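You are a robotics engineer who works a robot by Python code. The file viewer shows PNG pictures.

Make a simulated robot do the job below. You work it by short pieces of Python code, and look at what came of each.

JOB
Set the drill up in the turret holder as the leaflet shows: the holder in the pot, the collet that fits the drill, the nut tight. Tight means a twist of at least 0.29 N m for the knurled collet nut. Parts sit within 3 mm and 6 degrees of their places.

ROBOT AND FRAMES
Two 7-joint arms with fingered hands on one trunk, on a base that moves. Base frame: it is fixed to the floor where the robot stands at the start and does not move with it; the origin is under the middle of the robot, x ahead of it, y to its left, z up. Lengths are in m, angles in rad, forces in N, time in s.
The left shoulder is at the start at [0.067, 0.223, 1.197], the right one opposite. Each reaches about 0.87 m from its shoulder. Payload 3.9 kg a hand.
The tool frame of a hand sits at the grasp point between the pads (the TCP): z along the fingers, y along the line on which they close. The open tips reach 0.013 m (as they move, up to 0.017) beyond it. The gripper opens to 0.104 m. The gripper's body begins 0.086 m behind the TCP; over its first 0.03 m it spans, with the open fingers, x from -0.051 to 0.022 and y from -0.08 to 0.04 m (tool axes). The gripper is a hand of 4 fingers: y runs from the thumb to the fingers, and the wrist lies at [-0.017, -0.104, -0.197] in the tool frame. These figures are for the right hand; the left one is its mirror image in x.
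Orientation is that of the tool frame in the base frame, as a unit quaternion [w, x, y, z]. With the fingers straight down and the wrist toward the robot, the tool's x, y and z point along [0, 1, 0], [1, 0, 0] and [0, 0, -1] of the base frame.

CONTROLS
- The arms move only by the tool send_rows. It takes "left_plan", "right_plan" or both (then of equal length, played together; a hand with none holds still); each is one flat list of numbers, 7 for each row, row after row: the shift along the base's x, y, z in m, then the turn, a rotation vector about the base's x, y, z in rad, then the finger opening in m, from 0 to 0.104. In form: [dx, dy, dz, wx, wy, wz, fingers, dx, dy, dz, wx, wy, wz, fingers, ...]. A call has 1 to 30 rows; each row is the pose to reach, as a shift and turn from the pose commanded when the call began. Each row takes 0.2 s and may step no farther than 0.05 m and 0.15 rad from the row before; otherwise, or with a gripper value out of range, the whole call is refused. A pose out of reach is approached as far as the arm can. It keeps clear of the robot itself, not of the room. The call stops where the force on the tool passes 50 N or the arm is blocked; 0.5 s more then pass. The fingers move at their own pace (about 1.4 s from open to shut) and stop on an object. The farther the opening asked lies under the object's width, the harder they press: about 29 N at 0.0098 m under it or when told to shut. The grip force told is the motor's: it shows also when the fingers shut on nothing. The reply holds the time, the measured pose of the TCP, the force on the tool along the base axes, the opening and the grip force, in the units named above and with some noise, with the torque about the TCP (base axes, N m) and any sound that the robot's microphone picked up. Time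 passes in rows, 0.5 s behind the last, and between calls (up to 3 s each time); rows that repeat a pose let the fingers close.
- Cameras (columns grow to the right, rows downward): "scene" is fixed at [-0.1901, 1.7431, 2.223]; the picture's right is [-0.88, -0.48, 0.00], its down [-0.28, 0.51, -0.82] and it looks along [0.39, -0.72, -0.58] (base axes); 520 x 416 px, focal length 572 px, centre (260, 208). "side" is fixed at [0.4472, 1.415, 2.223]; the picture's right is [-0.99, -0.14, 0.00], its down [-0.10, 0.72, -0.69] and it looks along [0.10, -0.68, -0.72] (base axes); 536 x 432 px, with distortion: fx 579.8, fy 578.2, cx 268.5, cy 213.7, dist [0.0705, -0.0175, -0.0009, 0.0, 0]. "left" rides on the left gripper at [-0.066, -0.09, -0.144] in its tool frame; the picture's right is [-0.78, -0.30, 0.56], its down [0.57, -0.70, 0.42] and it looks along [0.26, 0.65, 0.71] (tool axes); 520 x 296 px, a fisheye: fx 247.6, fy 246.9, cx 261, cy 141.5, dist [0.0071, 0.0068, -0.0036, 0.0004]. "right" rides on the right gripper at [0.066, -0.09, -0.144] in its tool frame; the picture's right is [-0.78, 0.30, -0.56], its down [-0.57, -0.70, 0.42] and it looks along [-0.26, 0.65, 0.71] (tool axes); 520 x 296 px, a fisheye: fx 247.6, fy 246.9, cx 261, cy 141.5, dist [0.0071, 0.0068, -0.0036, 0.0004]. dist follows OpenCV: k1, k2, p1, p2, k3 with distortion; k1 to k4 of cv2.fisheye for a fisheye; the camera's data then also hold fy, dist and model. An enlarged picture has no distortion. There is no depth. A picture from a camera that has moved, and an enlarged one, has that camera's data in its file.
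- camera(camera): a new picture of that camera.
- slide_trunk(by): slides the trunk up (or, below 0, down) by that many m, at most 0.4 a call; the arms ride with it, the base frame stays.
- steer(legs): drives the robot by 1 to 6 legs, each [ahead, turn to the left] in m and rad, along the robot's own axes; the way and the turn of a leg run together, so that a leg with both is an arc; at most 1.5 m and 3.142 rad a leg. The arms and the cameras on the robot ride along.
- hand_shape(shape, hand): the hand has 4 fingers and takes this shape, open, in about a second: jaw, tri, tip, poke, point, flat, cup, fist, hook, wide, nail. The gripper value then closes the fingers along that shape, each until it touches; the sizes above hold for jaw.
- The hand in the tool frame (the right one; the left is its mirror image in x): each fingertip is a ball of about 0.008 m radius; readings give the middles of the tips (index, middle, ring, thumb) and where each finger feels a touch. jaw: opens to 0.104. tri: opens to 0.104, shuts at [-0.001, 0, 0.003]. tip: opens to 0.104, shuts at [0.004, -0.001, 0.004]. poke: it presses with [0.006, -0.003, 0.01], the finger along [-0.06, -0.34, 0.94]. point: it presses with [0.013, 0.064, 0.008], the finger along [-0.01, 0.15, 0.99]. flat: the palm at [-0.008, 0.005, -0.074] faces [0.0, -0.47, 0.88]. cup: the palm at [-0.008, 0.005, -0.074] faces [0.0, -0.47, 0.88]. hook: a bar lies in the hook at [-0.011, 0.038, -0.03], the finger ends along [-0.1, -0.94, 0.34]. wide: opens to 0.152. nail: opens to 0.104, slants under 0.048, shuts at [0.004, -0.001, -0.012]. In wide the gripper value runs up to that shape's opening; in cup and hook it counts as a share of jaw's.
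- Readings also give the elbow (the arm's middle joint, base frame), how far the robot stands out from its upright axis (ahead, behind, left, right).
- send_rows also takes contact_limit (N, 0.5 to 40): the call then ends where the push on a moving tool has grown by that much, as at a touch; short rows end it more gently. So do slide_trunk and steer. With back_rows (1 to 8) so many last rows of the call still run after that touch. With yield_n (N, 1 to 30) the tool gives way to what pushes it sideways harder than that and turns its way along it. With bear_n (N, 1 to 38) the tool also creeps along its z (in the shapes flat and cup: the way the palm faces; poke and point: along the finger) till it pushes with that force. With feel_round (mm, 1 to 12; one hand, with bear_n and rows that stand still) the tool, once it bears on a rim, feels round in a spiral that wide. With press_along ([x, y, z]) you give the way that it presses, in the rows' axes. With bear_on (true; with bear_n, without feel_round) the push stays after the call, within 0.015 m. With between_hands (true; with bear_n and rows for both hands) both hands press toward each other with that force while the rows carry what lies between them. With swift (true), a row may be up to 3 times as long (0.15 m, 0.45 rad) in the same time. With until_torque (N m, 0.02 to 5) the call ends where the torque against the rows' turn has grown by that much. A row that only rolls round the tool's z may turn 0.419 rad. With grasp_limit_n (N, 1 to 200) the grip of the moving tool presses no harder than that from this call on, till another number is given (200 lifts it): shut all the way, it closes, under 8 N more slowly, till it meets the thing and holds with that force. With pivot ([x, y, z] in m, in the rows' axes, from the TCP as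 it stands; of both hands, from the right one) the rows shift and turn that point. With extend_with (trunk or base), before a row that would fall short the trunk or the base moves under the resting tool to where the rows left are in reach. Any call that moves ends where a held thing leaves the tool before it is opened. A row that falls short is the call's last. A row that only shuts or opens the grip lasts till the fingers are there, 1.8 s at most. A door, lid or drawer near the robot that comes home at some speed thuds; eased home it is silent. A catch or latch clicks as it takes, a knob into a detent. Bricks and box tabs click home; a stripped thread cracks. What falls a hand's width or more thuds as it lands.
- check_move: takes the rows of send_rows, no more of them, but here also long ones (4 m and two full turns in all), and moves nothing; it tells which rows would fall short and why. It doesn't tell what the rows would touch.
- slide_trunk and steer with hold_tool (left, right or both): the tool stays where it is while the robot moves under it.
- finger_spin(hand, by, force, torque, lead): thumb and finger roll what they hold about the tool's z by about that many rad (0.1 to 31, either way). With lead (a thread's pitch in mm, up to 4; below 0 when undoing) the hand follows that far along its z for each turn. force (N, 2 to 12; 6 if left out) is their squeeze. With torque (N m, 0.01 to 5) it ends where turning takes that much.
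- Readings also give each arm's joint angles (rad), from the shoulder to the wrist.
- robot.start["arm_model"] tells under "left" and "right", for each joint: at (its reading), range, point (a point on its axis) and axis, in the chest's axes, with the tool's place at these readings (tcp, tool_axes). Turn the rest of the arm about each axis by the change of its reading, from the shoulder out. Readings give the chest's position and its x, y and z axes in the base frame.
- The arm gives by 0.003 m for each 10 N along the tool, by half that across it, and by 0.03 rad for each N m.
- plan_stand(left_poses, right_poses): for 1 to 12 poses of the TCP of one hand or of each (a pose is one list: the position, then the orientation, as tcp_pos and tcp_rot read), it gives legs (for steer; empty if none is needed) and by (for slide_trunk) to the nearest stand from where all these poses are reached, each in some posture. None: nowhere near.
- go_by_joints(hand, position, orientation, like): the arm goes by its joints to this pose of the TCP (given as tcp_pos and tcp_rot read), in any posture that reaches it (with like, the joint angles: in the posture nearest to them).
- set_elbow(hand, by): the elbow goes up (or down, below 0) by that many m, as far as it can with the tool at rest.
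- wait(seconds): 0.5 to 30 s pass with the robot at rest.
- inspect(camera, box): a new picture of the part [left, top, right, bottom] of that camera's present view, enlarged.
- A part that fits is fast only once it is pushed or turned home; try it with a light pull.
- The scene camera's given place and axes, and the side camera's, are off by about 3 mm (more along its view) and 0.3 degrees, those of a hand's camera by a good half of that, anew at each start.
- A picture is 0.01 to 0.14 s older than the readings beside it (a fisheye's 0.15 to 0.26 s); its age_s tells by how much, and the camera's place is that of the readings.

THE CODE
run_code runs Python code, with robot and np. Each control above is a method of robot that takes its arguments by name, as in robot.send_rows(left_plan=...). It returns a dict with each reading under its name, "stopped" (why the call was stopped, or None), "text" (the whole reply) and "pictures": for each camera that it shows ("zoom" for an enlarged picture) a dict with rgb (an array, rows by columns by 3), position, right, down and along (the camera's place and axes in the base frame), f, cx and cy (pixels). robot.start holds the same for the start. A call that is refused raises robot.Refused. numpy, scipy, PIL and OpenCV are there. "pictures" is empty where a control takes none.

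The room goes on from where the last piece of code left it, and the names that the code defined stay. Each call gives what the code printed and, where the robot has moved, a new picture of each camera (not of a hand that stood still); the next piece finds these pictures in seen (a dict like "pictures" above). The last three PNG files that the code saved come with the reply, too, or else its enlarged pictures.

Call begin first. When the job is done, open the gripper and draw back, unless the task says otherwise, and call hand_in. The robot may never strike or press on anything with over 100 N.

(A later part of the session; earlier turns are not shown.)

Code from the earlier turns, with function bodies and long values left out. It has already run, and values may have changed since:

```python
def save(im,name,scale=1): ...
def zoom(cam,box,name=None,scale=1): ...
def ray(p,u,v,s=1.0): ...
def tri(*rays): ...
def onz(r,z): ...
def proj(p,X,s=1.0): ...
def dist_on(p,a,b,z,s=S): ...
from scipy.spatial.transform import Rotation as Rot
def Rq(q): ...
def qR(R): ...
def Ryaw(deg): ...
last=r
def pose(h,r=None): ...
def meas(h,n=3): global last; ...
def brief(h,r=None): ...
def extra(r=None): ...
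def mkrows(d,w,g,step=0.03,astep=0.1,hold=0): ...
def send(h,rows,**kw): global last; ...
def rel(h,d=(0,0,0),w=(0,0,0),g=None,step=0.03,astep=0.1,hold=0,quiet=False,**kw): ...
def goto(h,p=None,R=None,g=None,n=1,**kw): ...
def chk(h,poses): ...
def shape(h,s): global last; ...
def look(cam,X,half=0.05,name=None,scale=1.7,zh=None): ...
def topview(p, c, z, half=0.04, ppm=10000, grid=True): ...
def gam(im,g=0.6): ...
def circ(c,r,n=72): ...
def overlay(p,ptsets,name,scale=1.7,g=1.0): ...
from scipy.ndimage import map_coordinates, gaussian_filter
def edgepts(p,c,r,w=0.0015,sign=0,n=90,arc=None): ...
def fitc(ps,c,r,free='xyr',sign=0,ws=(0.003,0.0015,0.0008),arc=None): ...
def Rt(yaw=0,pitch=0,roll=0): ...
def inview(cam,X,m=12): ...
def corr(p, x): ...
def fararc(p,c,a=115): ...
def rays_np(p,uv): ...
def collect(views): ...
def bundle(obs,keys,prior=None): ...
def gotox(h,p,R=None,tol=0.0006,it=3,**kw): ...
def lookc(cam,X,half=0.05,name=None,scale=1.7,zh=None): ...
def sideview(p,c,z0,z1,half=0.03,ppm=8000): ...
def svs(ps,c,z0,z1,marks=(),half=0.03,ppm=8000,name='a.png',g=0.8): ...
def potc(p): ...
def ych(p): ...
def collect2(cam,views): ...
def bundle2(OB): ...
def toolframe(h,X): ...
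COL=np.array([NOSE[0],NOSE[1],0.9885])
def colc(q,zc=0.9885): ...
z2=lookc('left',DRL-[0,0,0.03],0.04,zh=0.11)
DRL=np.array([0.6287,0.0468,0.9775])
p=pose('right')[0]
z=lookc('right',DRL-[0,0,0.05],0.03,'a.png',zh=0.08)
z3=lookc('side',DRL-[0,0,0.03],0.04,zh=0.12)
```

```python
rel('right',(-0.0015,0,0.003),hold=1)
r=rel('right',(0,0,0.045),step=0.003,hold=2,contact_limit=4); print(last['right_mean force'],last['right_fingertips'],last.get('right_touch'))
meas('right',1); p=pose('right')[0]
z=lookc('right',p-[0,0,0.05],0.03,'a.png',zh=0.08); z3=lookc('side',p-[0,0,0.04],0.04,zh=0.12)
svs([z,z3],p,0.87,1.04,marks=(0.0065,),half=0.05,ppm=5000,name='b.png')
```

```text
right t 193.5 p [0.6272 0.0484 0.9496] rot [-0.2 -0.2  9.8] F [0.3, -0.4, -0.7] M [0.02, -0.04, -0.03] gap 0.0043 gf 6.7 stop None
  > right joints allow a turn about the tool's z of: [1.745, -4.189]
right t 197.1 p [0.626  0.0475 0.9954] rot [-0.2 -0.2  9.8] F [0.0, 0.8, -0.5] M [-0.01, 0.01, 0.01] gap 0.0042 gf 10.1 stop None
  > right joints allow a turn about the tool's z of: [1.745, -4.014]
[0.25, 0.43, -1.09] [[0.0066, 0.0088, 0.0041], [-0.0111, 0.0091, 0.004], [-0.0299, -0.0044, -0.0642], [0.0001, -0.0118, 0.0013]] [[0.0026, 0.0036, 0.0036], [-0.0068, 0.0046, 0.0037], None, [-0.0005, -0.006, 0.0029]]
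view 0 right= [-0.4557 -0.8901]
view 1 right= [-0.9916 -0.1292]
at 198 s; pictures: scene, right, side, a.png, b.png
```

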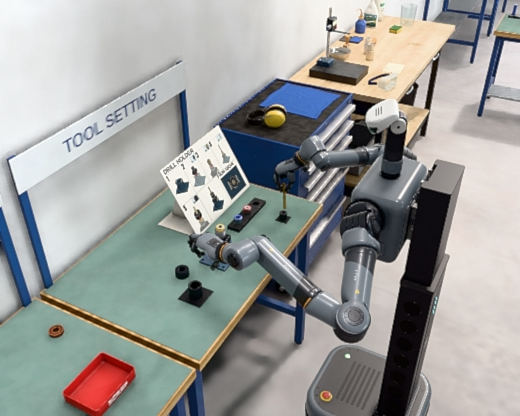

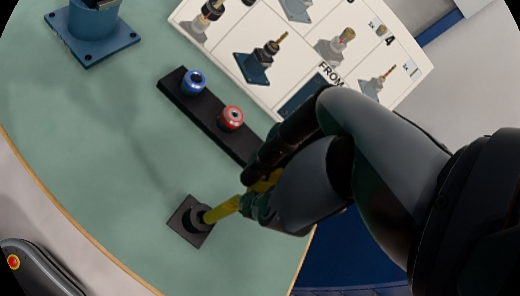

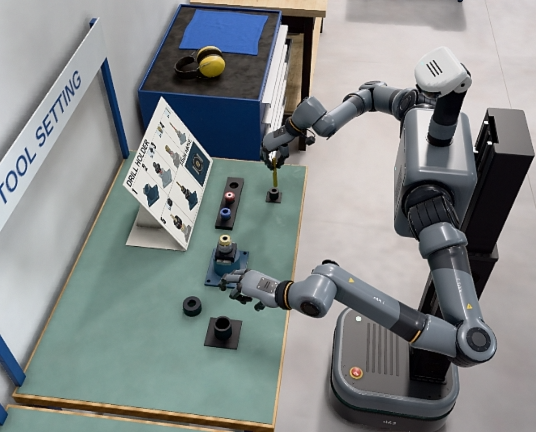

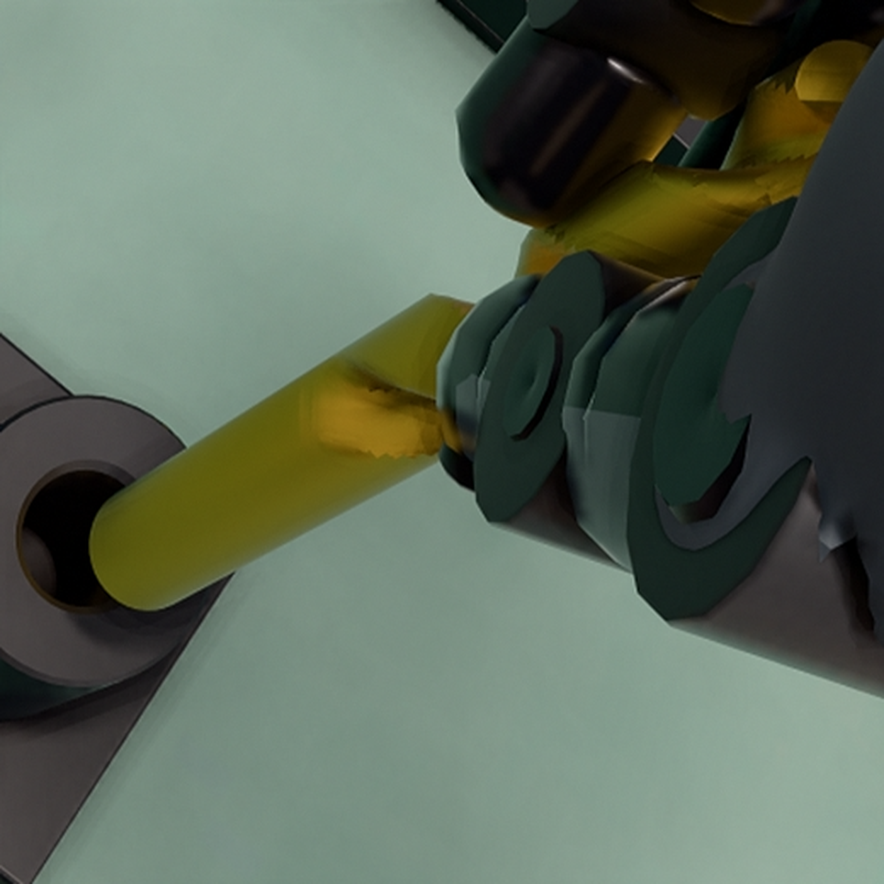

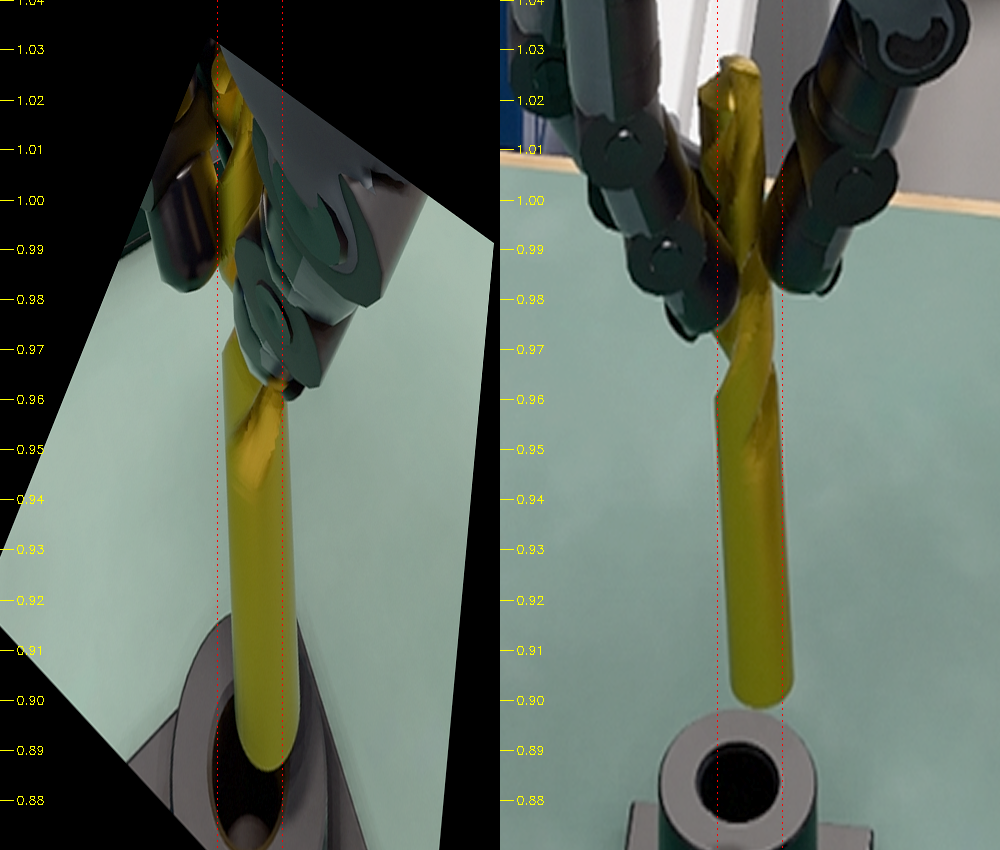

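```python
_,Rc=pose('right')
Rd=Rot.from_rotvec([0,0,np.radians(10)])*Rot.from_rotvec(np.radians([0.9,-3.0,0]))*Rc
rel('right',(0,0,0.115),step=0.012)
chk('right',[((0.7235,0.3685,1.11),Rd),((0.7235,0.3685,1.03),Rd)])
r=goto('right',(0.7235,0.3685,1.11),Rd,step=0.014,hold=2)
r=goto('right',(0.7235,0.3685,1.09),Rd,step=0.004,hold=2,contact_limit=3)
meas('right',1); p=pose('right')[0]; brief('right')
def drillviews(z0=0.975,z1=1.07,half=0.022,ppm=9000,name='b.png',refit=False):
    global CC
    zs=[lookc('left',COL+[0,0,0.03],0.025,zh=0.065),lookc('side',COL+[0,0,0.03],0.03,zh=0.08),lookc('right',COL+[0,0,0.02],0.025,zh=0.06)]
    CC=[colc(q)[0] for q in zs]; print([colc(q) for q in zs])
    svs(zs,CC,z0,z1,marks=(0.0065,),half=half,ppm=ppm,name=name)
    return zs
zs=drillviews()
```

```text
right t 199.9 p [0.6268 0.0475 1.1123] rot [-0.2 -0.2  9.8] F [-0.4, -1.1, 0.2] M [0.01, -0.03, 0.0] gap 0.0042 gf 10.0 stop None
  > right joints allow a turn about the tool's z of: [1.92, -4.014]
every row is in reach
right fingertips at the last pose, as now bent (base frame): [[0.729, 0.378, 1.026], [0.736, 0.361, 1.026], [0.727, 0.337, 1.093], [0.712, 0.364, 1.027]]
right t 205.9 p [0.7232 0.3672 1.1084] rot [ 0.9 -3.3 19.6] F [-0.1, -0.2, -0.8] M [0.03, -0.01, -0.02] gap 0.0043 gf 9.9 stop None
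  > right joints allow a turn about the tool's z of: [1.222, -1.745]
right t 208.0 p [0.7235 0.3697 1.0907] rot [ 0.8 -3.4 20. ] F [-0.3, 0.4, -1.9] M [-0.04, 0.02, 0.02] gap 0.0044 gf 10.8 stop None
  > right joints allow a turn about the tool's z of: [1.222, -1.745]
right t 208.5 p [0.7234 0.3697 1.0908] rot [ 0.7 -3.2 20. ] F [0.5, 0.0, -1.3] M [0.04, -0.02, 0.0] gap 0.0044 gf 9.9 stop None
[(array([0.7224, 0.3684, 0.9885]), 0.133), (array([0.7246, 0.367 , 0.9885]), 0.026), (array([0.7242, 0.3677, 0.9885]), 0.004)]
view 0 right= [-0.6451 -0.7641]
view 1 right= [-0.9668 -0.2556]
view 2 right= [-0.2555 -0.9668]
at 209 s; pictures: scene, right, side, b.png
```

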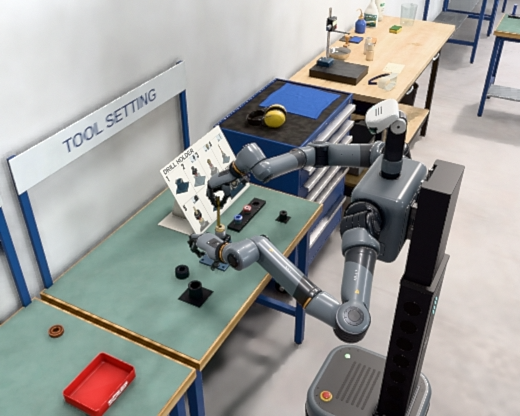

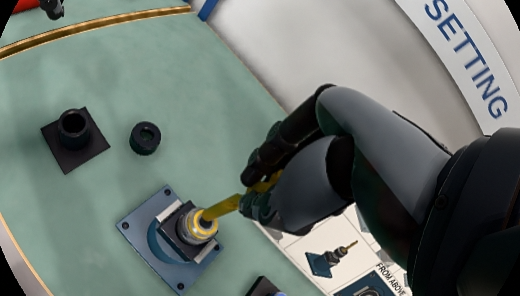

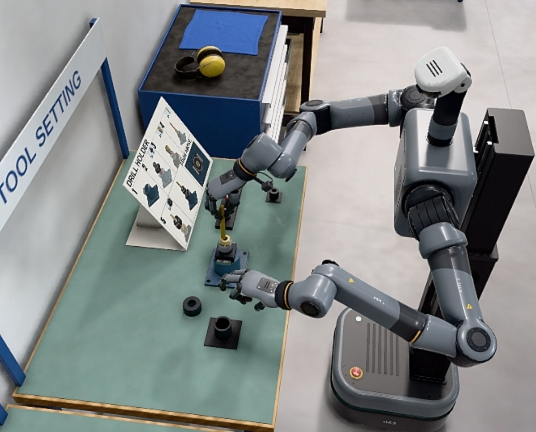

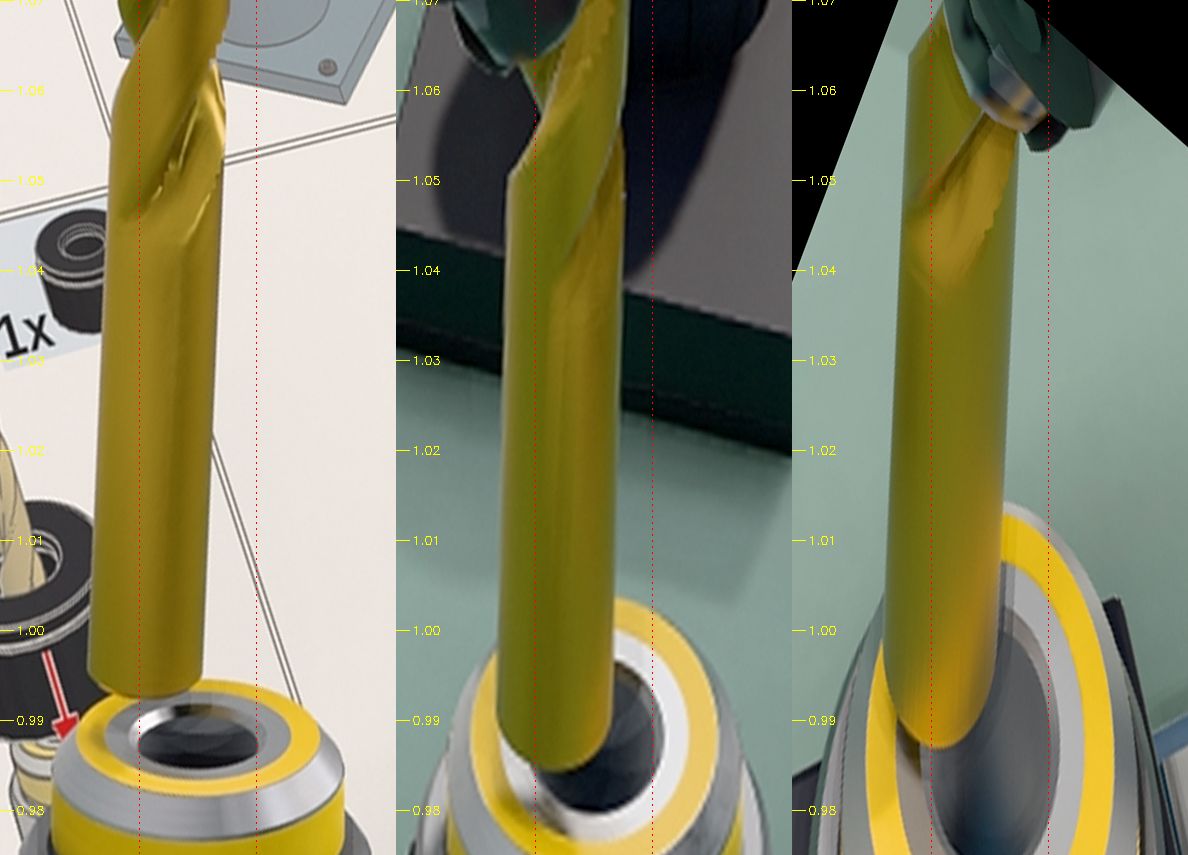

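```python
def drillfit(zs,CC,z0=1.017,z1=1.037,zb=0.99):
    T=[];O=[];Sl=[]
    for q,c in zip(zs,CC):
        ppm=10000; im,t=sideview(q,c,z0,z1,0.02,ppm); a=im.astype(float)
        y=((a[...,0]+a[...,1])/2-a[...,2])/(a.mean(2)+15); y=gaussian_filter(y,1.5)
        rows=[]
        for i in range(0,y.shape[0],4):
            m=y[i]>0.4; idx=np.where(m)[0]
            if len(idx)<100: continue
            runs=np.split(idx,np.where(np.diff(idx)>12)[0]+1); rn=max(runs,key=len)
            w=(rn[-1]-rn[0]+1)/ppm
            if 0.0112<w<0.0142: rows.append((z1-(i+.5)/ppm,((rn[0]+rn[-1]+1)/2)/ppm-0.02,w))
        rows=np.array(rows)
        if len(rows)<15: print('few',len(rows)); continue
        k=np.polyfit(rows[:,0]-zb,rows[:,1],1); T.append(t);O.append(k[1]);Sl.append(k[0]); print(' n',len(rows),'w',rows[:,2].mean().round(4),'off mm',round(k[1]*1e3,2),'slope deg',round(np.degrees(k[0]),2))
    T=np.array(T); o=np.linalg.lstsq(T,np.array(O),rcond=None)[0]; s=np.linalg.lstsq(T,np.array(Sl),rcond=None)[0]
    print('offset at zb mm',o*1e3,'top leans deg',np.degrees(s)); return o,s
drillfit(zs,CC)
r=rel('right',(-0.0019,-0.0009,0),w=np.radians([-2.5,0.8,0]),step=0.001,hold=2)
meas('right',2); brief('right')
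zs=drillviews(); o,s=drillfit(zs,CC)
```

```text
n 50 w 0.0124 off mm -6.1 slope deg 2.45
 n 50 w 0.0123 off mm -4.5 slope deg 1.45
 n 50 w 0.0121 off mm -5.96 slope deg 2.34
offset at zb mm [3.2439 5.284 ] top leans deg [-0.9669 -2.2409]
right t 209.6 p [0.7222 0.3685 1.0905] rot [-1.5 -1.5 20. ] F [0.2, -0.3, -1.6] M [-0.01, 0.01, -0.01] gap 0.0053 gf 10.0 stop None
  > right joints allow a turn about the tool's z of: [1.222, -1.745]
right t 210.6 p [0.7221 0.3685 1.0904] rot [-1.5 -1.5 20. ] F [0.0, -0.1, -1.8] M [-0.02, 0.04, 0.0] gap 0.0053 gf 10.2 stop None
[(array([0.7225, 0.3684, 0.9885]), 0.15), (array([0.7245, 0.367 , 0.9885]), 0.025), (array([0.7256, 0.3676, 0.9885]), 0.028)]
view 0 right= [-0.6452 -0.764 ]
view 1 right= [-0.9668 -0.2555]
view 2 right= [-0.2972 -0.9548]
 n 50 w 0.0124 off mm 1.24 slope deg -0.45
 n 50 w 0.0121 off mm 0.25 slope deg 0.0
 n 50 w 0.0122 off mm 1.67 slope deg -1.14
offset at zb mm [ 0.2231 -1.8128] top leans deg [-0.4032  1.1772]
at 211 s; pictures: scene, side, b.png
```

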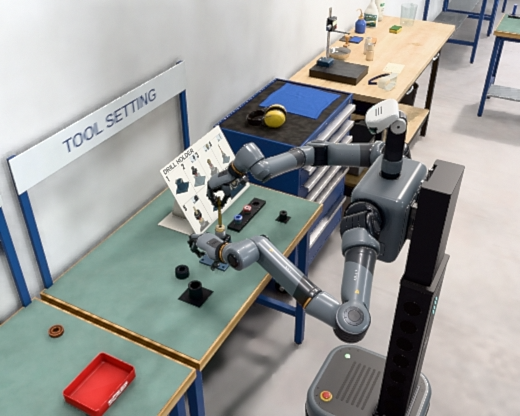

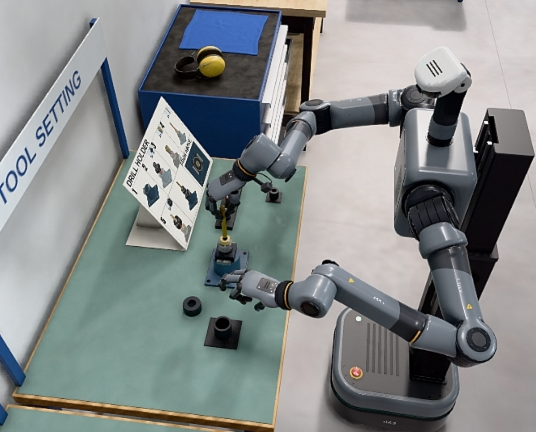

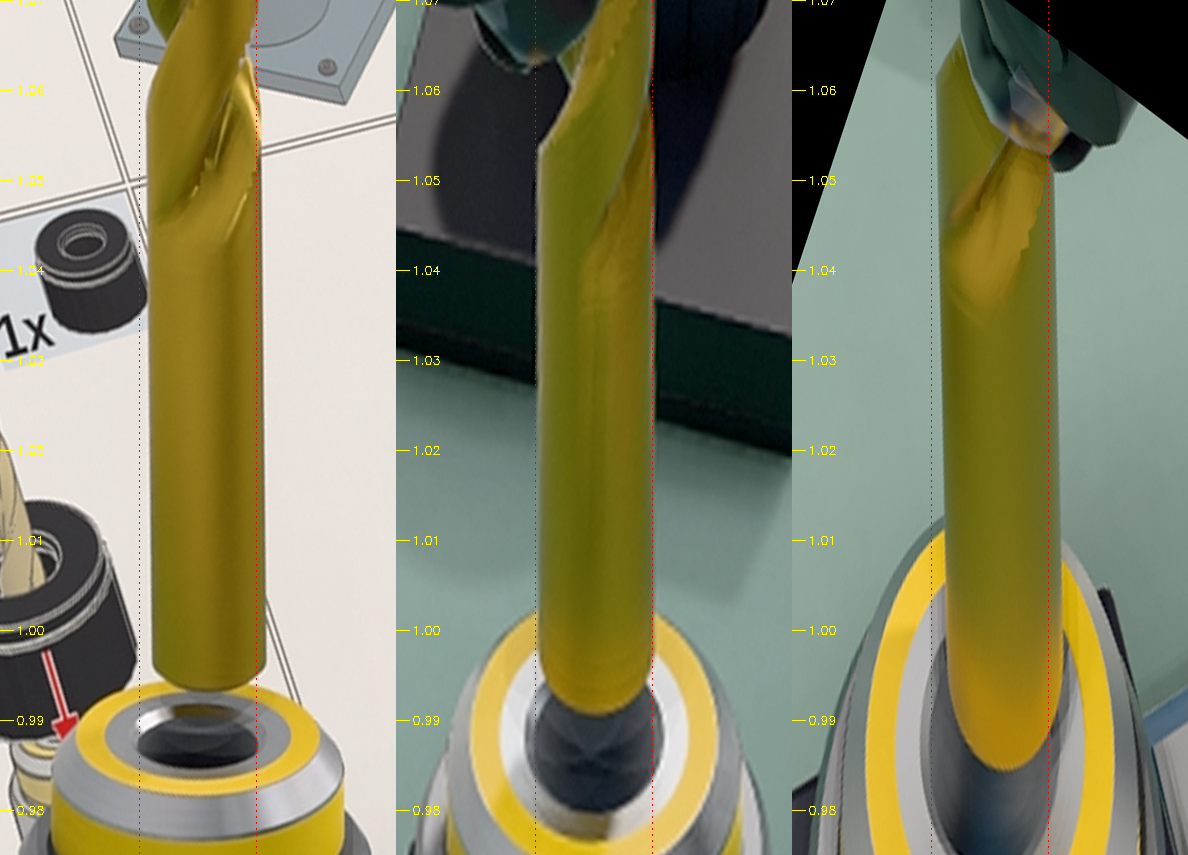

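```python
r=rel('right',(-0.0001,0.0004,-0.004),w=np.radians([0.7,0,0]),step=0.002,hold=2,contact_limit=3)
meas('right',1); brief('right')
zs=drillviews(); o,s=drillfit(zs,CC)
meas('right',2); brief('right')
zs=drillviews(); o,s=drillfit(zs,CC)
```

```text
right t 211.8 p [0.7209 0.3687 1.0865] rot [-0.8 -2.  20. ] F [0.0, 0.2, -1.3] M [-0.01, 0.02, 0.02] gap 0.0054 gf 10.3 stop None
  > right joints allow a turn about the tool's z of: [1.222, -1.745]
right t 212.3 p [0.7209 0.3686 1.0866] rot [-0.9 -1.9 20. ] F [0.4, -0.2, -0.8] M [-0.03, -0.01, 0.01] gap 0.0054 gf 10.1 stop None
[(array([0.7225, 0.3685, 0.9885]), 0.1), (array([0.7245, 0.367 , 0.9885]), 0.028), (array([0.7261, 0.3677, 0.9885]), 0.033)]
view 0 right= [-0.6451 -0.7641]
view 1 right= [-0.9668 -0.2555]
view 2 right= [-0.2875 -0.9578]
 n 50 w 0.0124 off mm 0.4 slope deg -0.3
 n 50 w 0.0122 off mm 0.67 slope deg -0.55
 n 50 w 0.0124 off mm -0.07 slope deg -0.23
offset at zb mm [-0.8024  0.2613] top leans deg [0.5256 0.0375]
right t 213.4 p [0.721  0.3686 1.0866] rot [-0.9 -1.9 20. ] F [-0.7, 0.5, -2.0] M [0.0, 0.0, 0.01] gap 0.0047 gf 9.9 stop None
[(array([0.7224, 0.3685, 0.9885]), 0.1), (array([0.7245, 0.367 , 0.9885]), 0.035), (array([0.726 , 0.3676, 0.9885]), 0.041)]
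view 0 right= [-0.6452 -0.764 ]
view 1 right= [-0.9668 -0.2555]
view 2 right= [-0.2876 -0.9577]
 n 50 w 0.0124 off mm 0.38 slope deg -0.34
 n 50 w 0.0121 off mm 1.52 slope deg -1.14
 n 50 w 0.0124 off mm 0.01 slope deg -0.41
offset at zb mm [-1.6418  0.6256] top leans deg [ 1.0681 -0.0881]
at 213 s; pictures: scene, right, side, b.png
```

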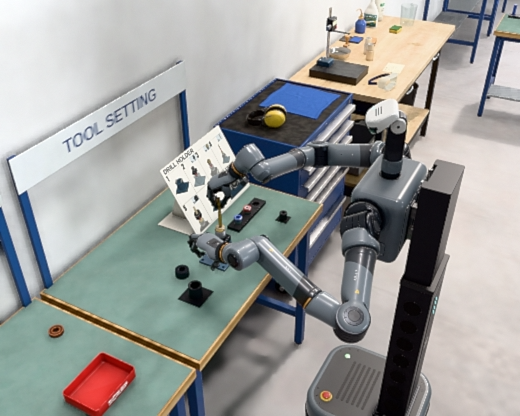

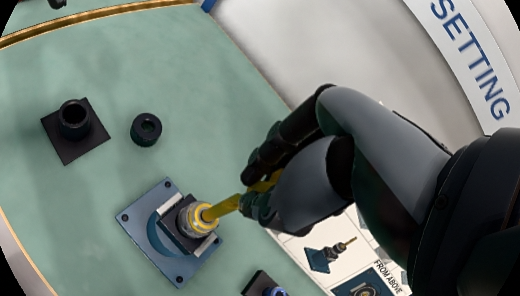

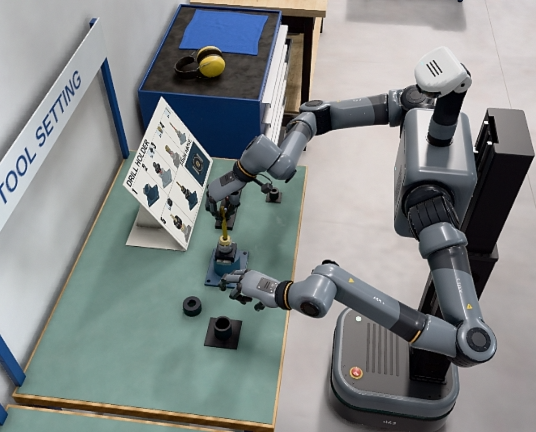

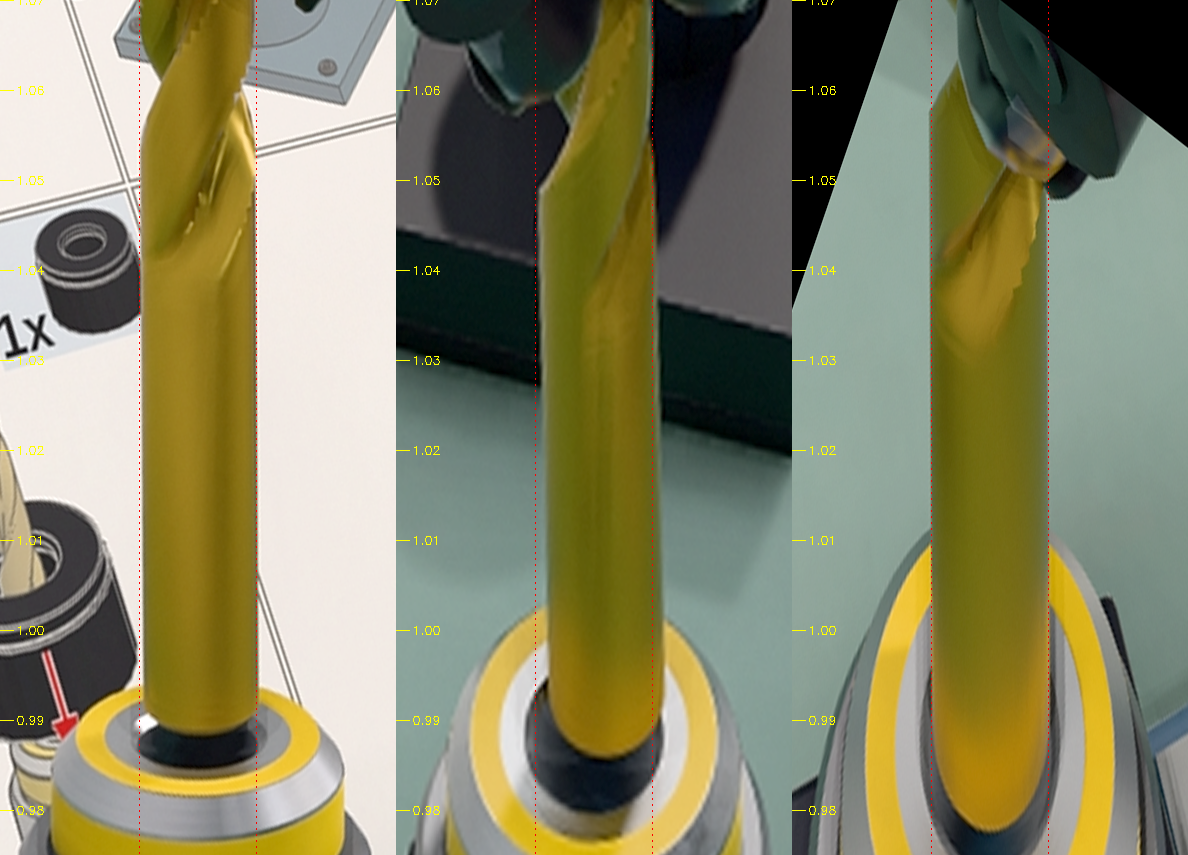

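```python
r=rel('right',(0.0007,-0.0002,-0.014),step=0.001,contact_limit=3)
meas('right',1); brief('right'); print(last['right_mean force'],last.get('right_touch'))
zs=drillviews(); o,s=drillfit(zs,CC,z0=1.007,z1=1.025)
```

```text
right t 215.3 p [0.7223 0.3694 1.0833] rot [-0.9 -1.9 20. ] F [-0.4, -0.1, -0.3] M [0.06, -0.02, 0.04] gap 0.0045 gf 9.3 stop stopped in row 7 (right hand): the force on the tool changed by as much as was asked; the commanded pose now lies on the row's line, as far along as the tool got
  > right joints allow a turn about the tool's z of: [1.222, -1.745]
  > stopped in row 7 (right hand): the force on the tool changed by as much as was asked; the commanded pose now lies on the row's line, as far along as the tool got
right t 215.8 p [0.722  0.3695 1.0828] rot [-0.9 -1.9 20. ] F [-0.3, 0.6, 1.0] M [-0.03, 0.01, -0.02] gap 0.0045 gf 10.1 stop None
[0.22, 0.04, 0.61] [[0.0033, 0.005, 0.0046], [-0.0065, 0.0053, 0.0042], None, [-0.0005, -0.0045, 0.0035]]
[(array([0.7224, 0.3683, 0.9885]), 0.106), (array([0.7245, 0.3669, 0.9885]), 0.026), (array([0.7251, 0.368 , 0.9885]), 0.039)]
view 0 right= [-0.6451 -0.7641]
view 1 right= [-0.9668 -0.2555]
view 2 right= [-0.2883 -0.9575]
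 n 45 w 0.0124 off mm 2.24 slope deg -2.07
 n 45 w 0.0121 off mm 1.25 slope deg -1.48
 n 38 w 0.0124 off mm 2.01 slope deg -1.36
offset at zb mm [-0.8618 -1.9626] top leans deg [1.3482 1.2114]
at 216 s; pictures: scene, right, side, b.png
```

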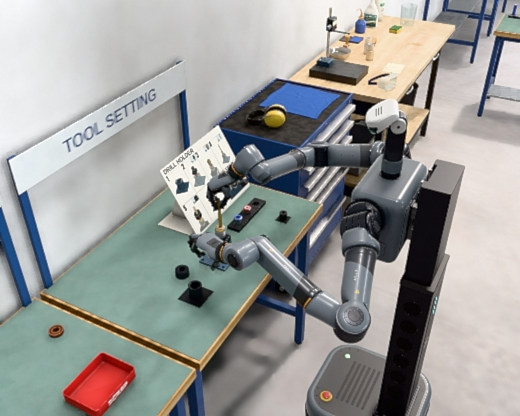

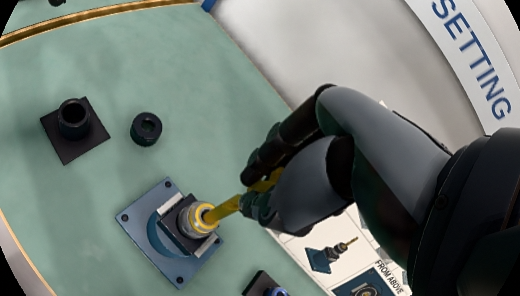

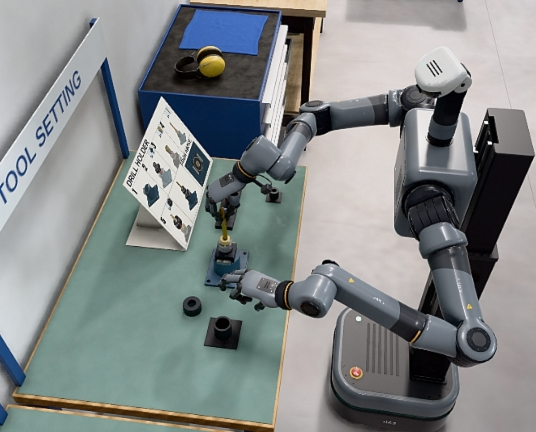

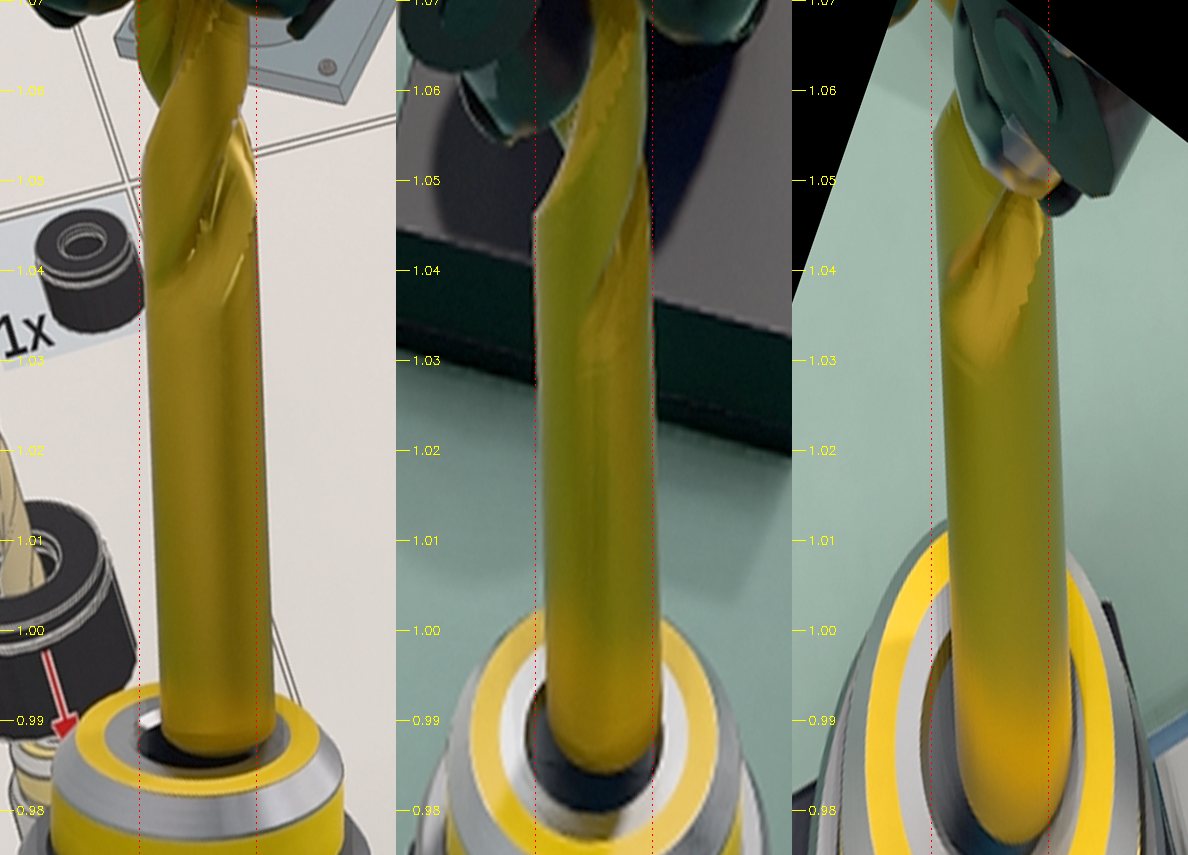

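```python
r=rel('right',(0,0,0.004),step=0.002,hold=1)
import io,contextlib
def dquick(z0=1.008,z1=1.028,cams=('left','side','right')):
    with contextlib.redirect_stdout(io.StringIO()):
        zs=[lookc(c,COL+[0,0,0.025],0.025,zh=0.06) for c in cams]
        CC=[colc(q)[0] for q in zs]; o,s=drillfit(zs,CC,z0,z1)
    dquick.zs=zs; dquick.CC=CC
    return o,s
for i in range(8):
    meas('right',1); o,s=dquick(); print(last['time_s'],pose('right')[0],last['right_grip_force'],last['right_finger_gap'],'off',(o*1e3).round(2),'lean',np.degrees(s).round(2),'top',((o+s*0.093)*1e3).round(2))
svs(dquick.zs,dquick.CC,0.975,1.07,marks=(0.0065,),half=0.022,ppm=9000,name='b.png')
```

```text
right t 216.6 p [0.7211 0.3696 1.086 ] rot [-0.9 -1.9 20. ] F [0.0, 0.5, -1.6] M [0.0, 0.01, -0.05] gap 0.0044 gf 10.3 stop None
  > right joints allow a turn about the tool's z of: [1.222, -1.745]
217.1 [0.7212 0.3696 1.086 ] 10.1 0.0044 off [-1.63 -2.61] lean [1.7  1.55] top [ 1.14 -0.1 ]
217.6 [0.7212 0.3695 1.086 ] 10.1 0.0044 off [-1.56 -2.7 ] lean [1.69 1.57] top [ 1.18 -0.15]
218.1 [0.7212 0.3695 1.086 ] 9.3 0.0044 off [-1.59 -2.66] lean [1.71 1.53] top [ 1.2  -0.18]
218.7 [0.7212 0.3696 1.086 ] 10.0 0.0044 off [-1.56 -2.68] lean [1.65 1.6 ] top [ 1.11 -0.08]
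219.2 [0.7212 0.3696 1.086 ] 10.3 0.0044 off [-1.59 -2.67] lean [1.7  1.57] top [ 1.17 -0.12]
219.7 [0.7212 0.3696 1.086 ] 9.6 0.0044 off [-1.58 -2.68] lean [1.68 1.59] top [ 1.14 -0.11]
220.2 [0.7212 0.3696 1.086 ] 10.1 0.0044 off [-1.57 -2.67] lean [1.68 1.57] top [ 1.15 -0.12]
220.7 [0.7212 0.3696 1.086 ] 10.2 0.0044 off [-1.58 -2.69] lean [1.69 1.59] top [ 1.16 -0.11]
view 0 right= [-0.6453 -0.7639]
view 1 right= [-0.9668 -0.2555]
view 2 right= [-0.2905 -0.9569]
at 221 s; pictures: scene, right, side, b.png
```

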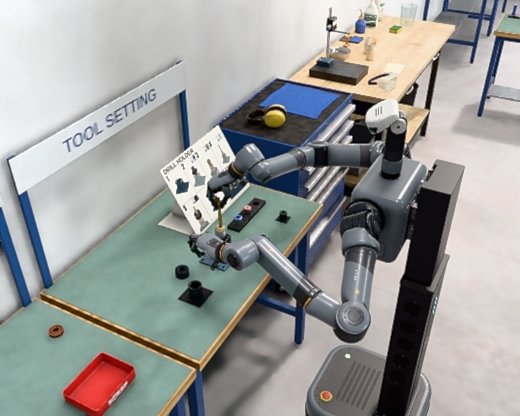

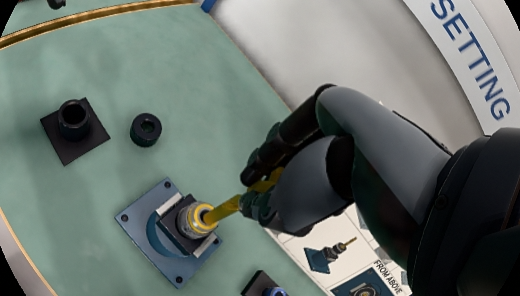

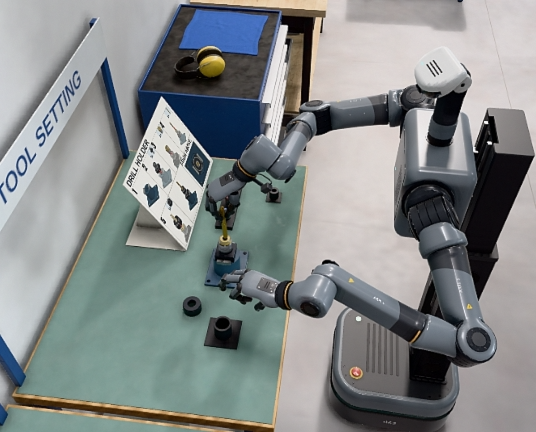

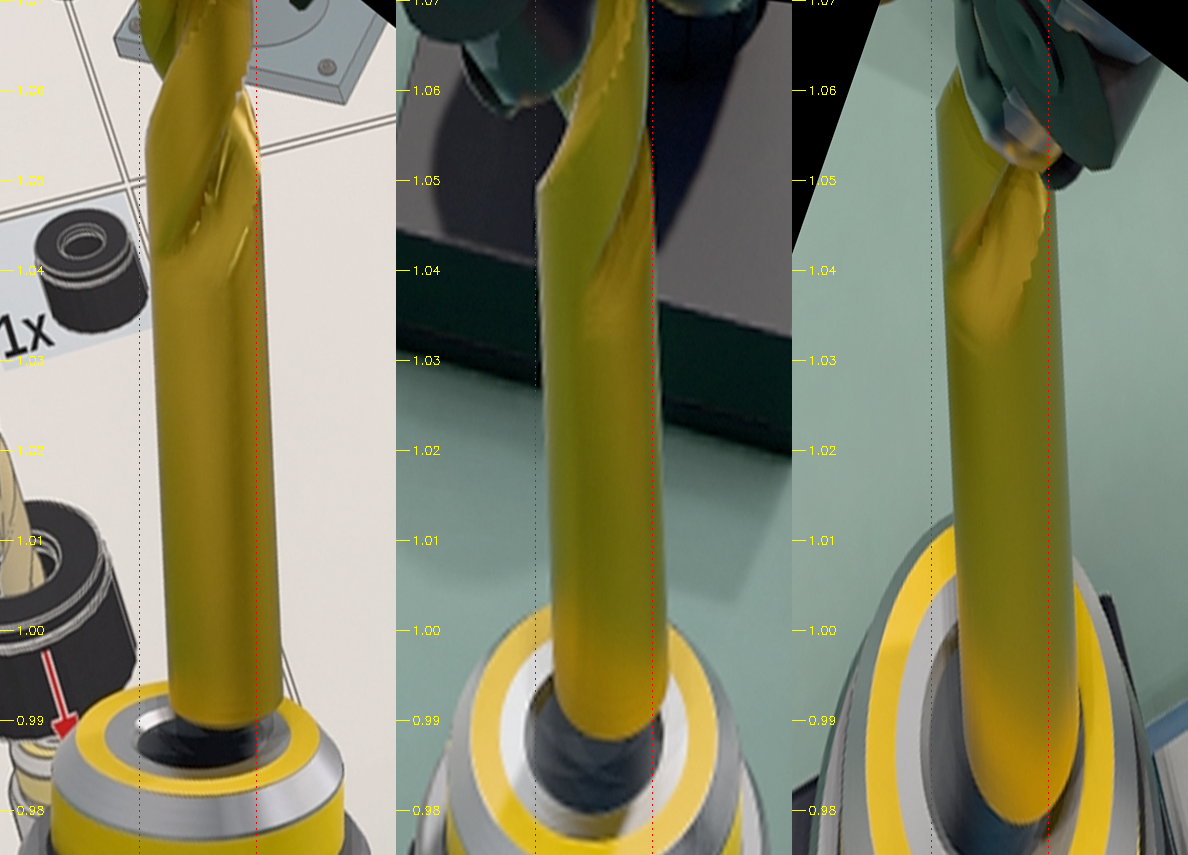

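```python
def dcorrect(o,s,dz=0.0,L=0.093):
    top=o+s*L
    w=np.array([s[1],-s[0],0.0])
    return rel('right',(-top[0],-top[1],dz),w=w,astep=0.004,step=0.0005,hold=2,quiet=True)
def dwatch(n=3):
    O=[];Sx=[]
    for i in range(n):
        meas('right',1); o,s=dquick(); O.append(o);Sx.append(s); print(last['time_s'],pose('right')[0],'off',(o*1e3).round(2),'lean',np.degrees(s).round(2))
    return np.mean(O,0),np.mean(Sx,0)
dcorrect(o,s); o,s=dwatch(4)
```

```text
223.8 [0.7211 0.3689 1.0865] off [-1.04 -0.64] lean [0.03 0.47]
224.3 [0.7211 0.3689 1.0865] off [-1.04 -0.59] lean [-0.05  0.55]
224.8 [0.7211 0.3689 1.0865] off [-1.09 -0.58] lean [0.06 0.46]
225.3 [0.7211 0.3689 1.0865] off [-1.04 -0.61] lean [0.   0.44]
at 225 s; pictures: scene, side, 544_zoom.png, 546_zoom.png, 548_zoom.png
```

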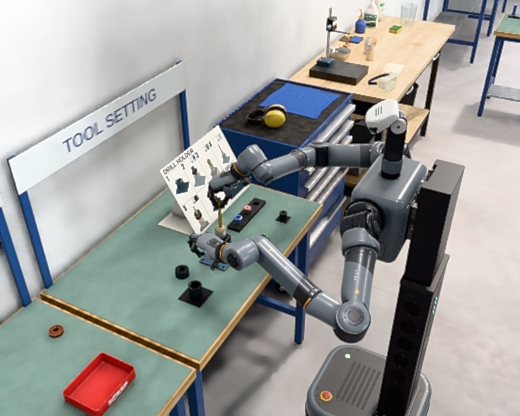

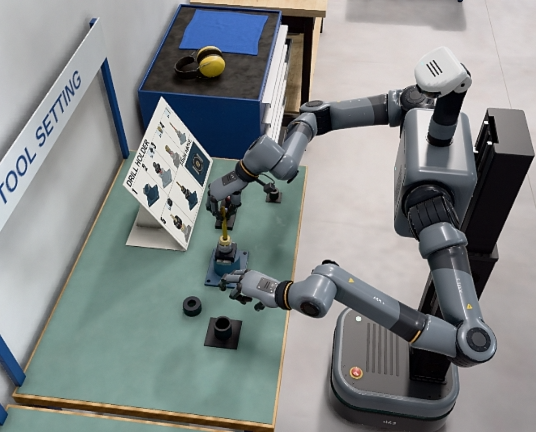

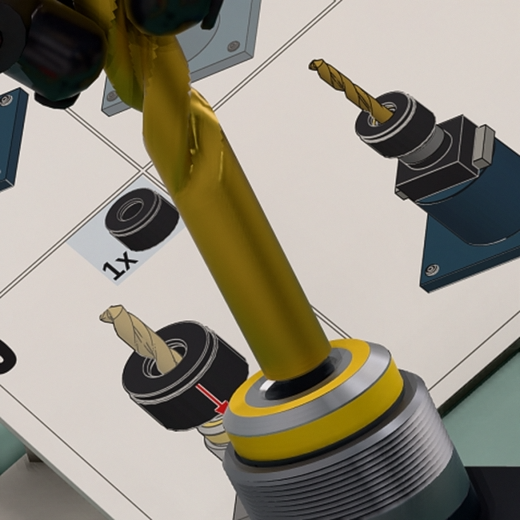

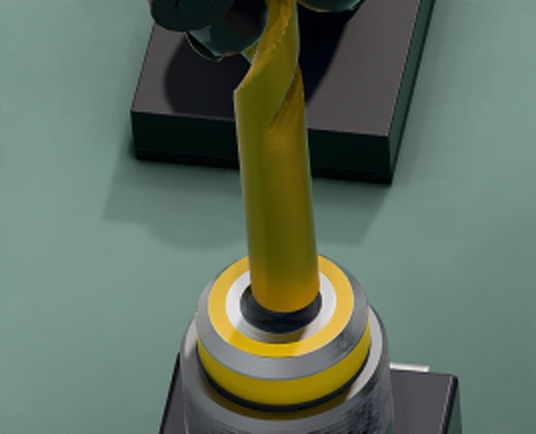

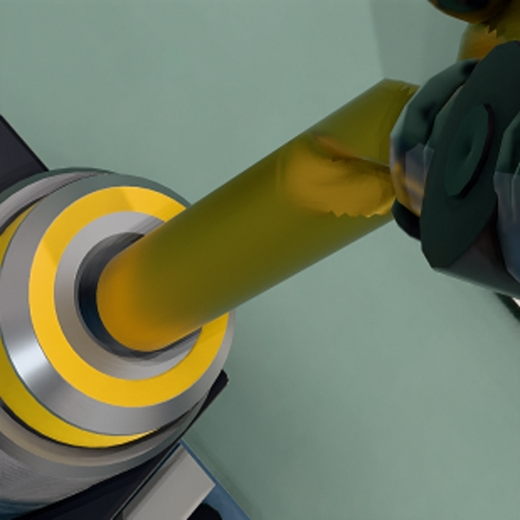

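```python
rel('right',(0.0007,0.0004,-0.002),step=0.0005,hold=1,quiet=True); o,s=dwatch(2)
for i in range(3):
    if np.linalg.norm(o)<0.0008: break
    rel('right',(-0.7*o[0],-0.7*o[1],0),step=0.0004,hold=1,quiet=True); o,s=dwatch(2)
if np.linalg.norm(o)<0.0008:
    r=rel('right',(0,0,-0.010),step=0.0007,contact_limit=3)
    meas('right',1); brief('right'); print(last['right_mean force'])
    o,s=dquick(1.004,1.02); print(o*1e3,np.degrees(s))
svs(dquick.zs,dquick.CC,0.975,1.07,marks=(0.0065,),half=0.022,ppm=9000,name='b.png')
```

```text
227.1 [0.722  0.3689 1.0851] off [ 1.49 -0.08] lean [-1.26  1.49]
227.6 [0.7221 0.3688 1.0851] off [ 1.46 -0.14] lean [-1.16  1.4 ]
229.0 [0.7215 0.37   1.0854] off [ 0.75 -0.11] lean [-0.9   0.99]
229.5 [0.7215 0.3701 1.0854] off [ 0.75 -0.11] lean [-0.95  1.02]
right t 232.9 p [0.7203 0.3703 1.0751] rot [ 0.2 -3.6 20. ] F [-0.1, -0.1, -0.7] M [0.06, -0.02, -0.01] gap 0.0043 gf 9.8 stop None
  > right joints allow a turn about the tool's z of: [1.396, -1.745]
right t 233.4 p [0.7202 0.3705 1.0752] rot [ 0.2 -3.6 20. ] F [-0.2, -0.5, -0.8] M [0.0, -0.01, -0.05] gap 0.0043 gf 10.3 stop None
[0.36, 0.26, -0.84]
[-0.1719  0.1338] [-0.9724  1.0364]
view 0 right= [-0.6452 -0.764 ]
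view 1 right= [-0.9668 -0.2555]
view 2 right= [-0.2547 -0.967 ]
at 233 s; pictures: scene, right, side, b.png
```

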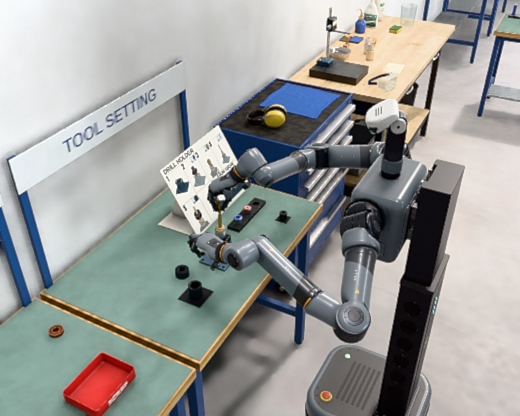

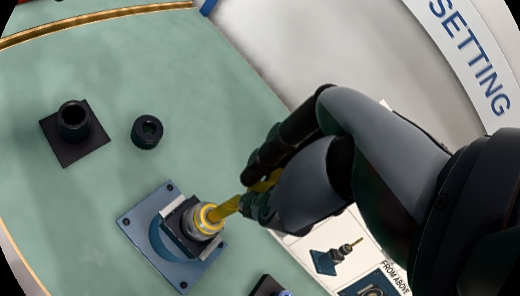

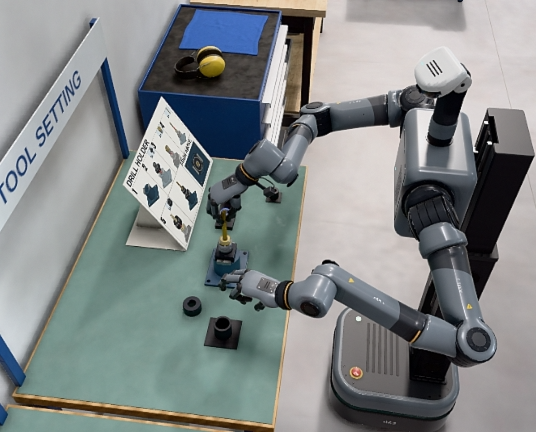

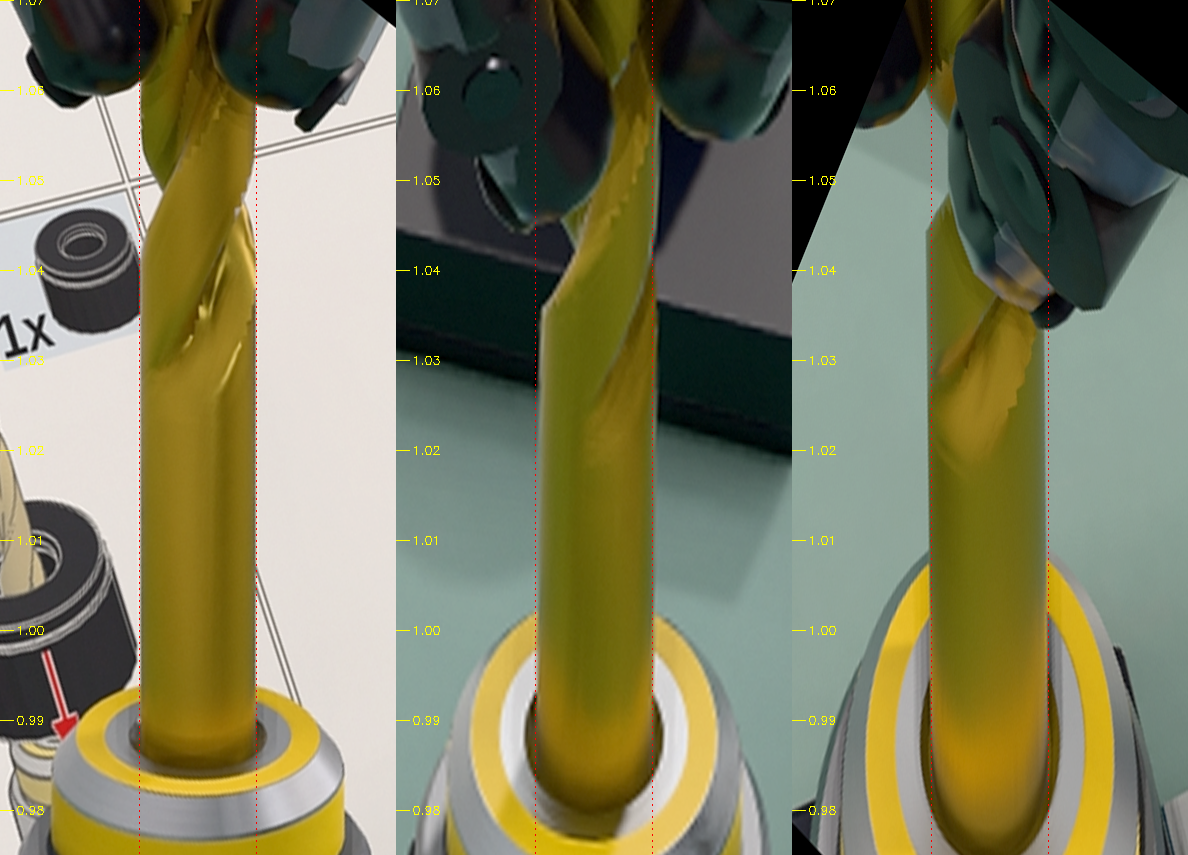

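```python
r=rel('right',(0.0013,-0.0013,-0.005),step=0.001,contact_limit=3)
if not r['stopped']: r=rel('right',(0,0,-0.02),step=0.0015,contact_limit=3)
if not r['stopped']: r=rel('right',(0,0,-0.015),step=0.001,contact_limit=3)
meas('right',1); brief('right'); print(last['right_mean force'],last.get('right_touch'))
zs=drillviews(0.97,1.09,half=0.03,ppm=7000)
```

```text
right t 235.1 p [0.722  0.3681 1.071 ] rot [ 0.2 -3.6 20. ] F [0.0, -0.2, -1.0] M [0.01, 0.05, 0.01] gap 0.0043 gf 10.2 stop None
  > right joints allow a turn about the tool's z of: [1.396, -1.745]
right t 238.4 p [0.7227 0.367  1.0501] rot [ 0.3 -3.6 20. ] F [0.5, -1.3, -1.3] M [0.0, 0.02, 0.04] gap 0.0043 gf 10.0 stop None
  > right joints allow a turn about the tool's z of: [1.396, -1.745]
right t 240.9 p [0.7219 0.3686 1.0428] rot [ 0.2 -3.8 20. ] F [0.4, 1.3, 0.3] M [0.01, -0.03, 0.0] gap 0.005 gf 9.4 stop stopped in row 10 (right hand): the force on the tool changed by as much as was asked; the commanded pose now lies on the row's line, as far along as the tool got
  > right joints allow a turn about the tool's z of: [1.396, -1.745]
  > stopped in row 10 (right hand): the force on the tool changed by as much as was asked; the commanded pose now lies on the row's line, as far along as the tool got
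right t 241.4 p [0.7219 0.3687 1.0428] rot [ 0.2 -3.8 20. ] F [-0.2, 0.2, 0.4] M [0.05, -0.01, 0.03] gap 0.005 gf 10.3 stop None
[-0.15, -0.46, 0.87] [[0.0029, 0.0045, 0.0036], [-0.0074, 0.0044, 0.0036], None, [-0.0005, -0.0066, 0.0023]]
[(array([0.7224, 0.3684, 0.9885]), 0.083), (array([0.7246, 0.367 , 0.9885]), 0.029), (array([0.7241, 0.3678, 0.9885]), 0.036)]
view 0 right= [-0.6448 -0.7644]
view 1 right= [-0.9668 -0.2555]
view 2 right= [-0.2492 -0.9684]
at 241 s; pictures: scene, right, side, b.png
```

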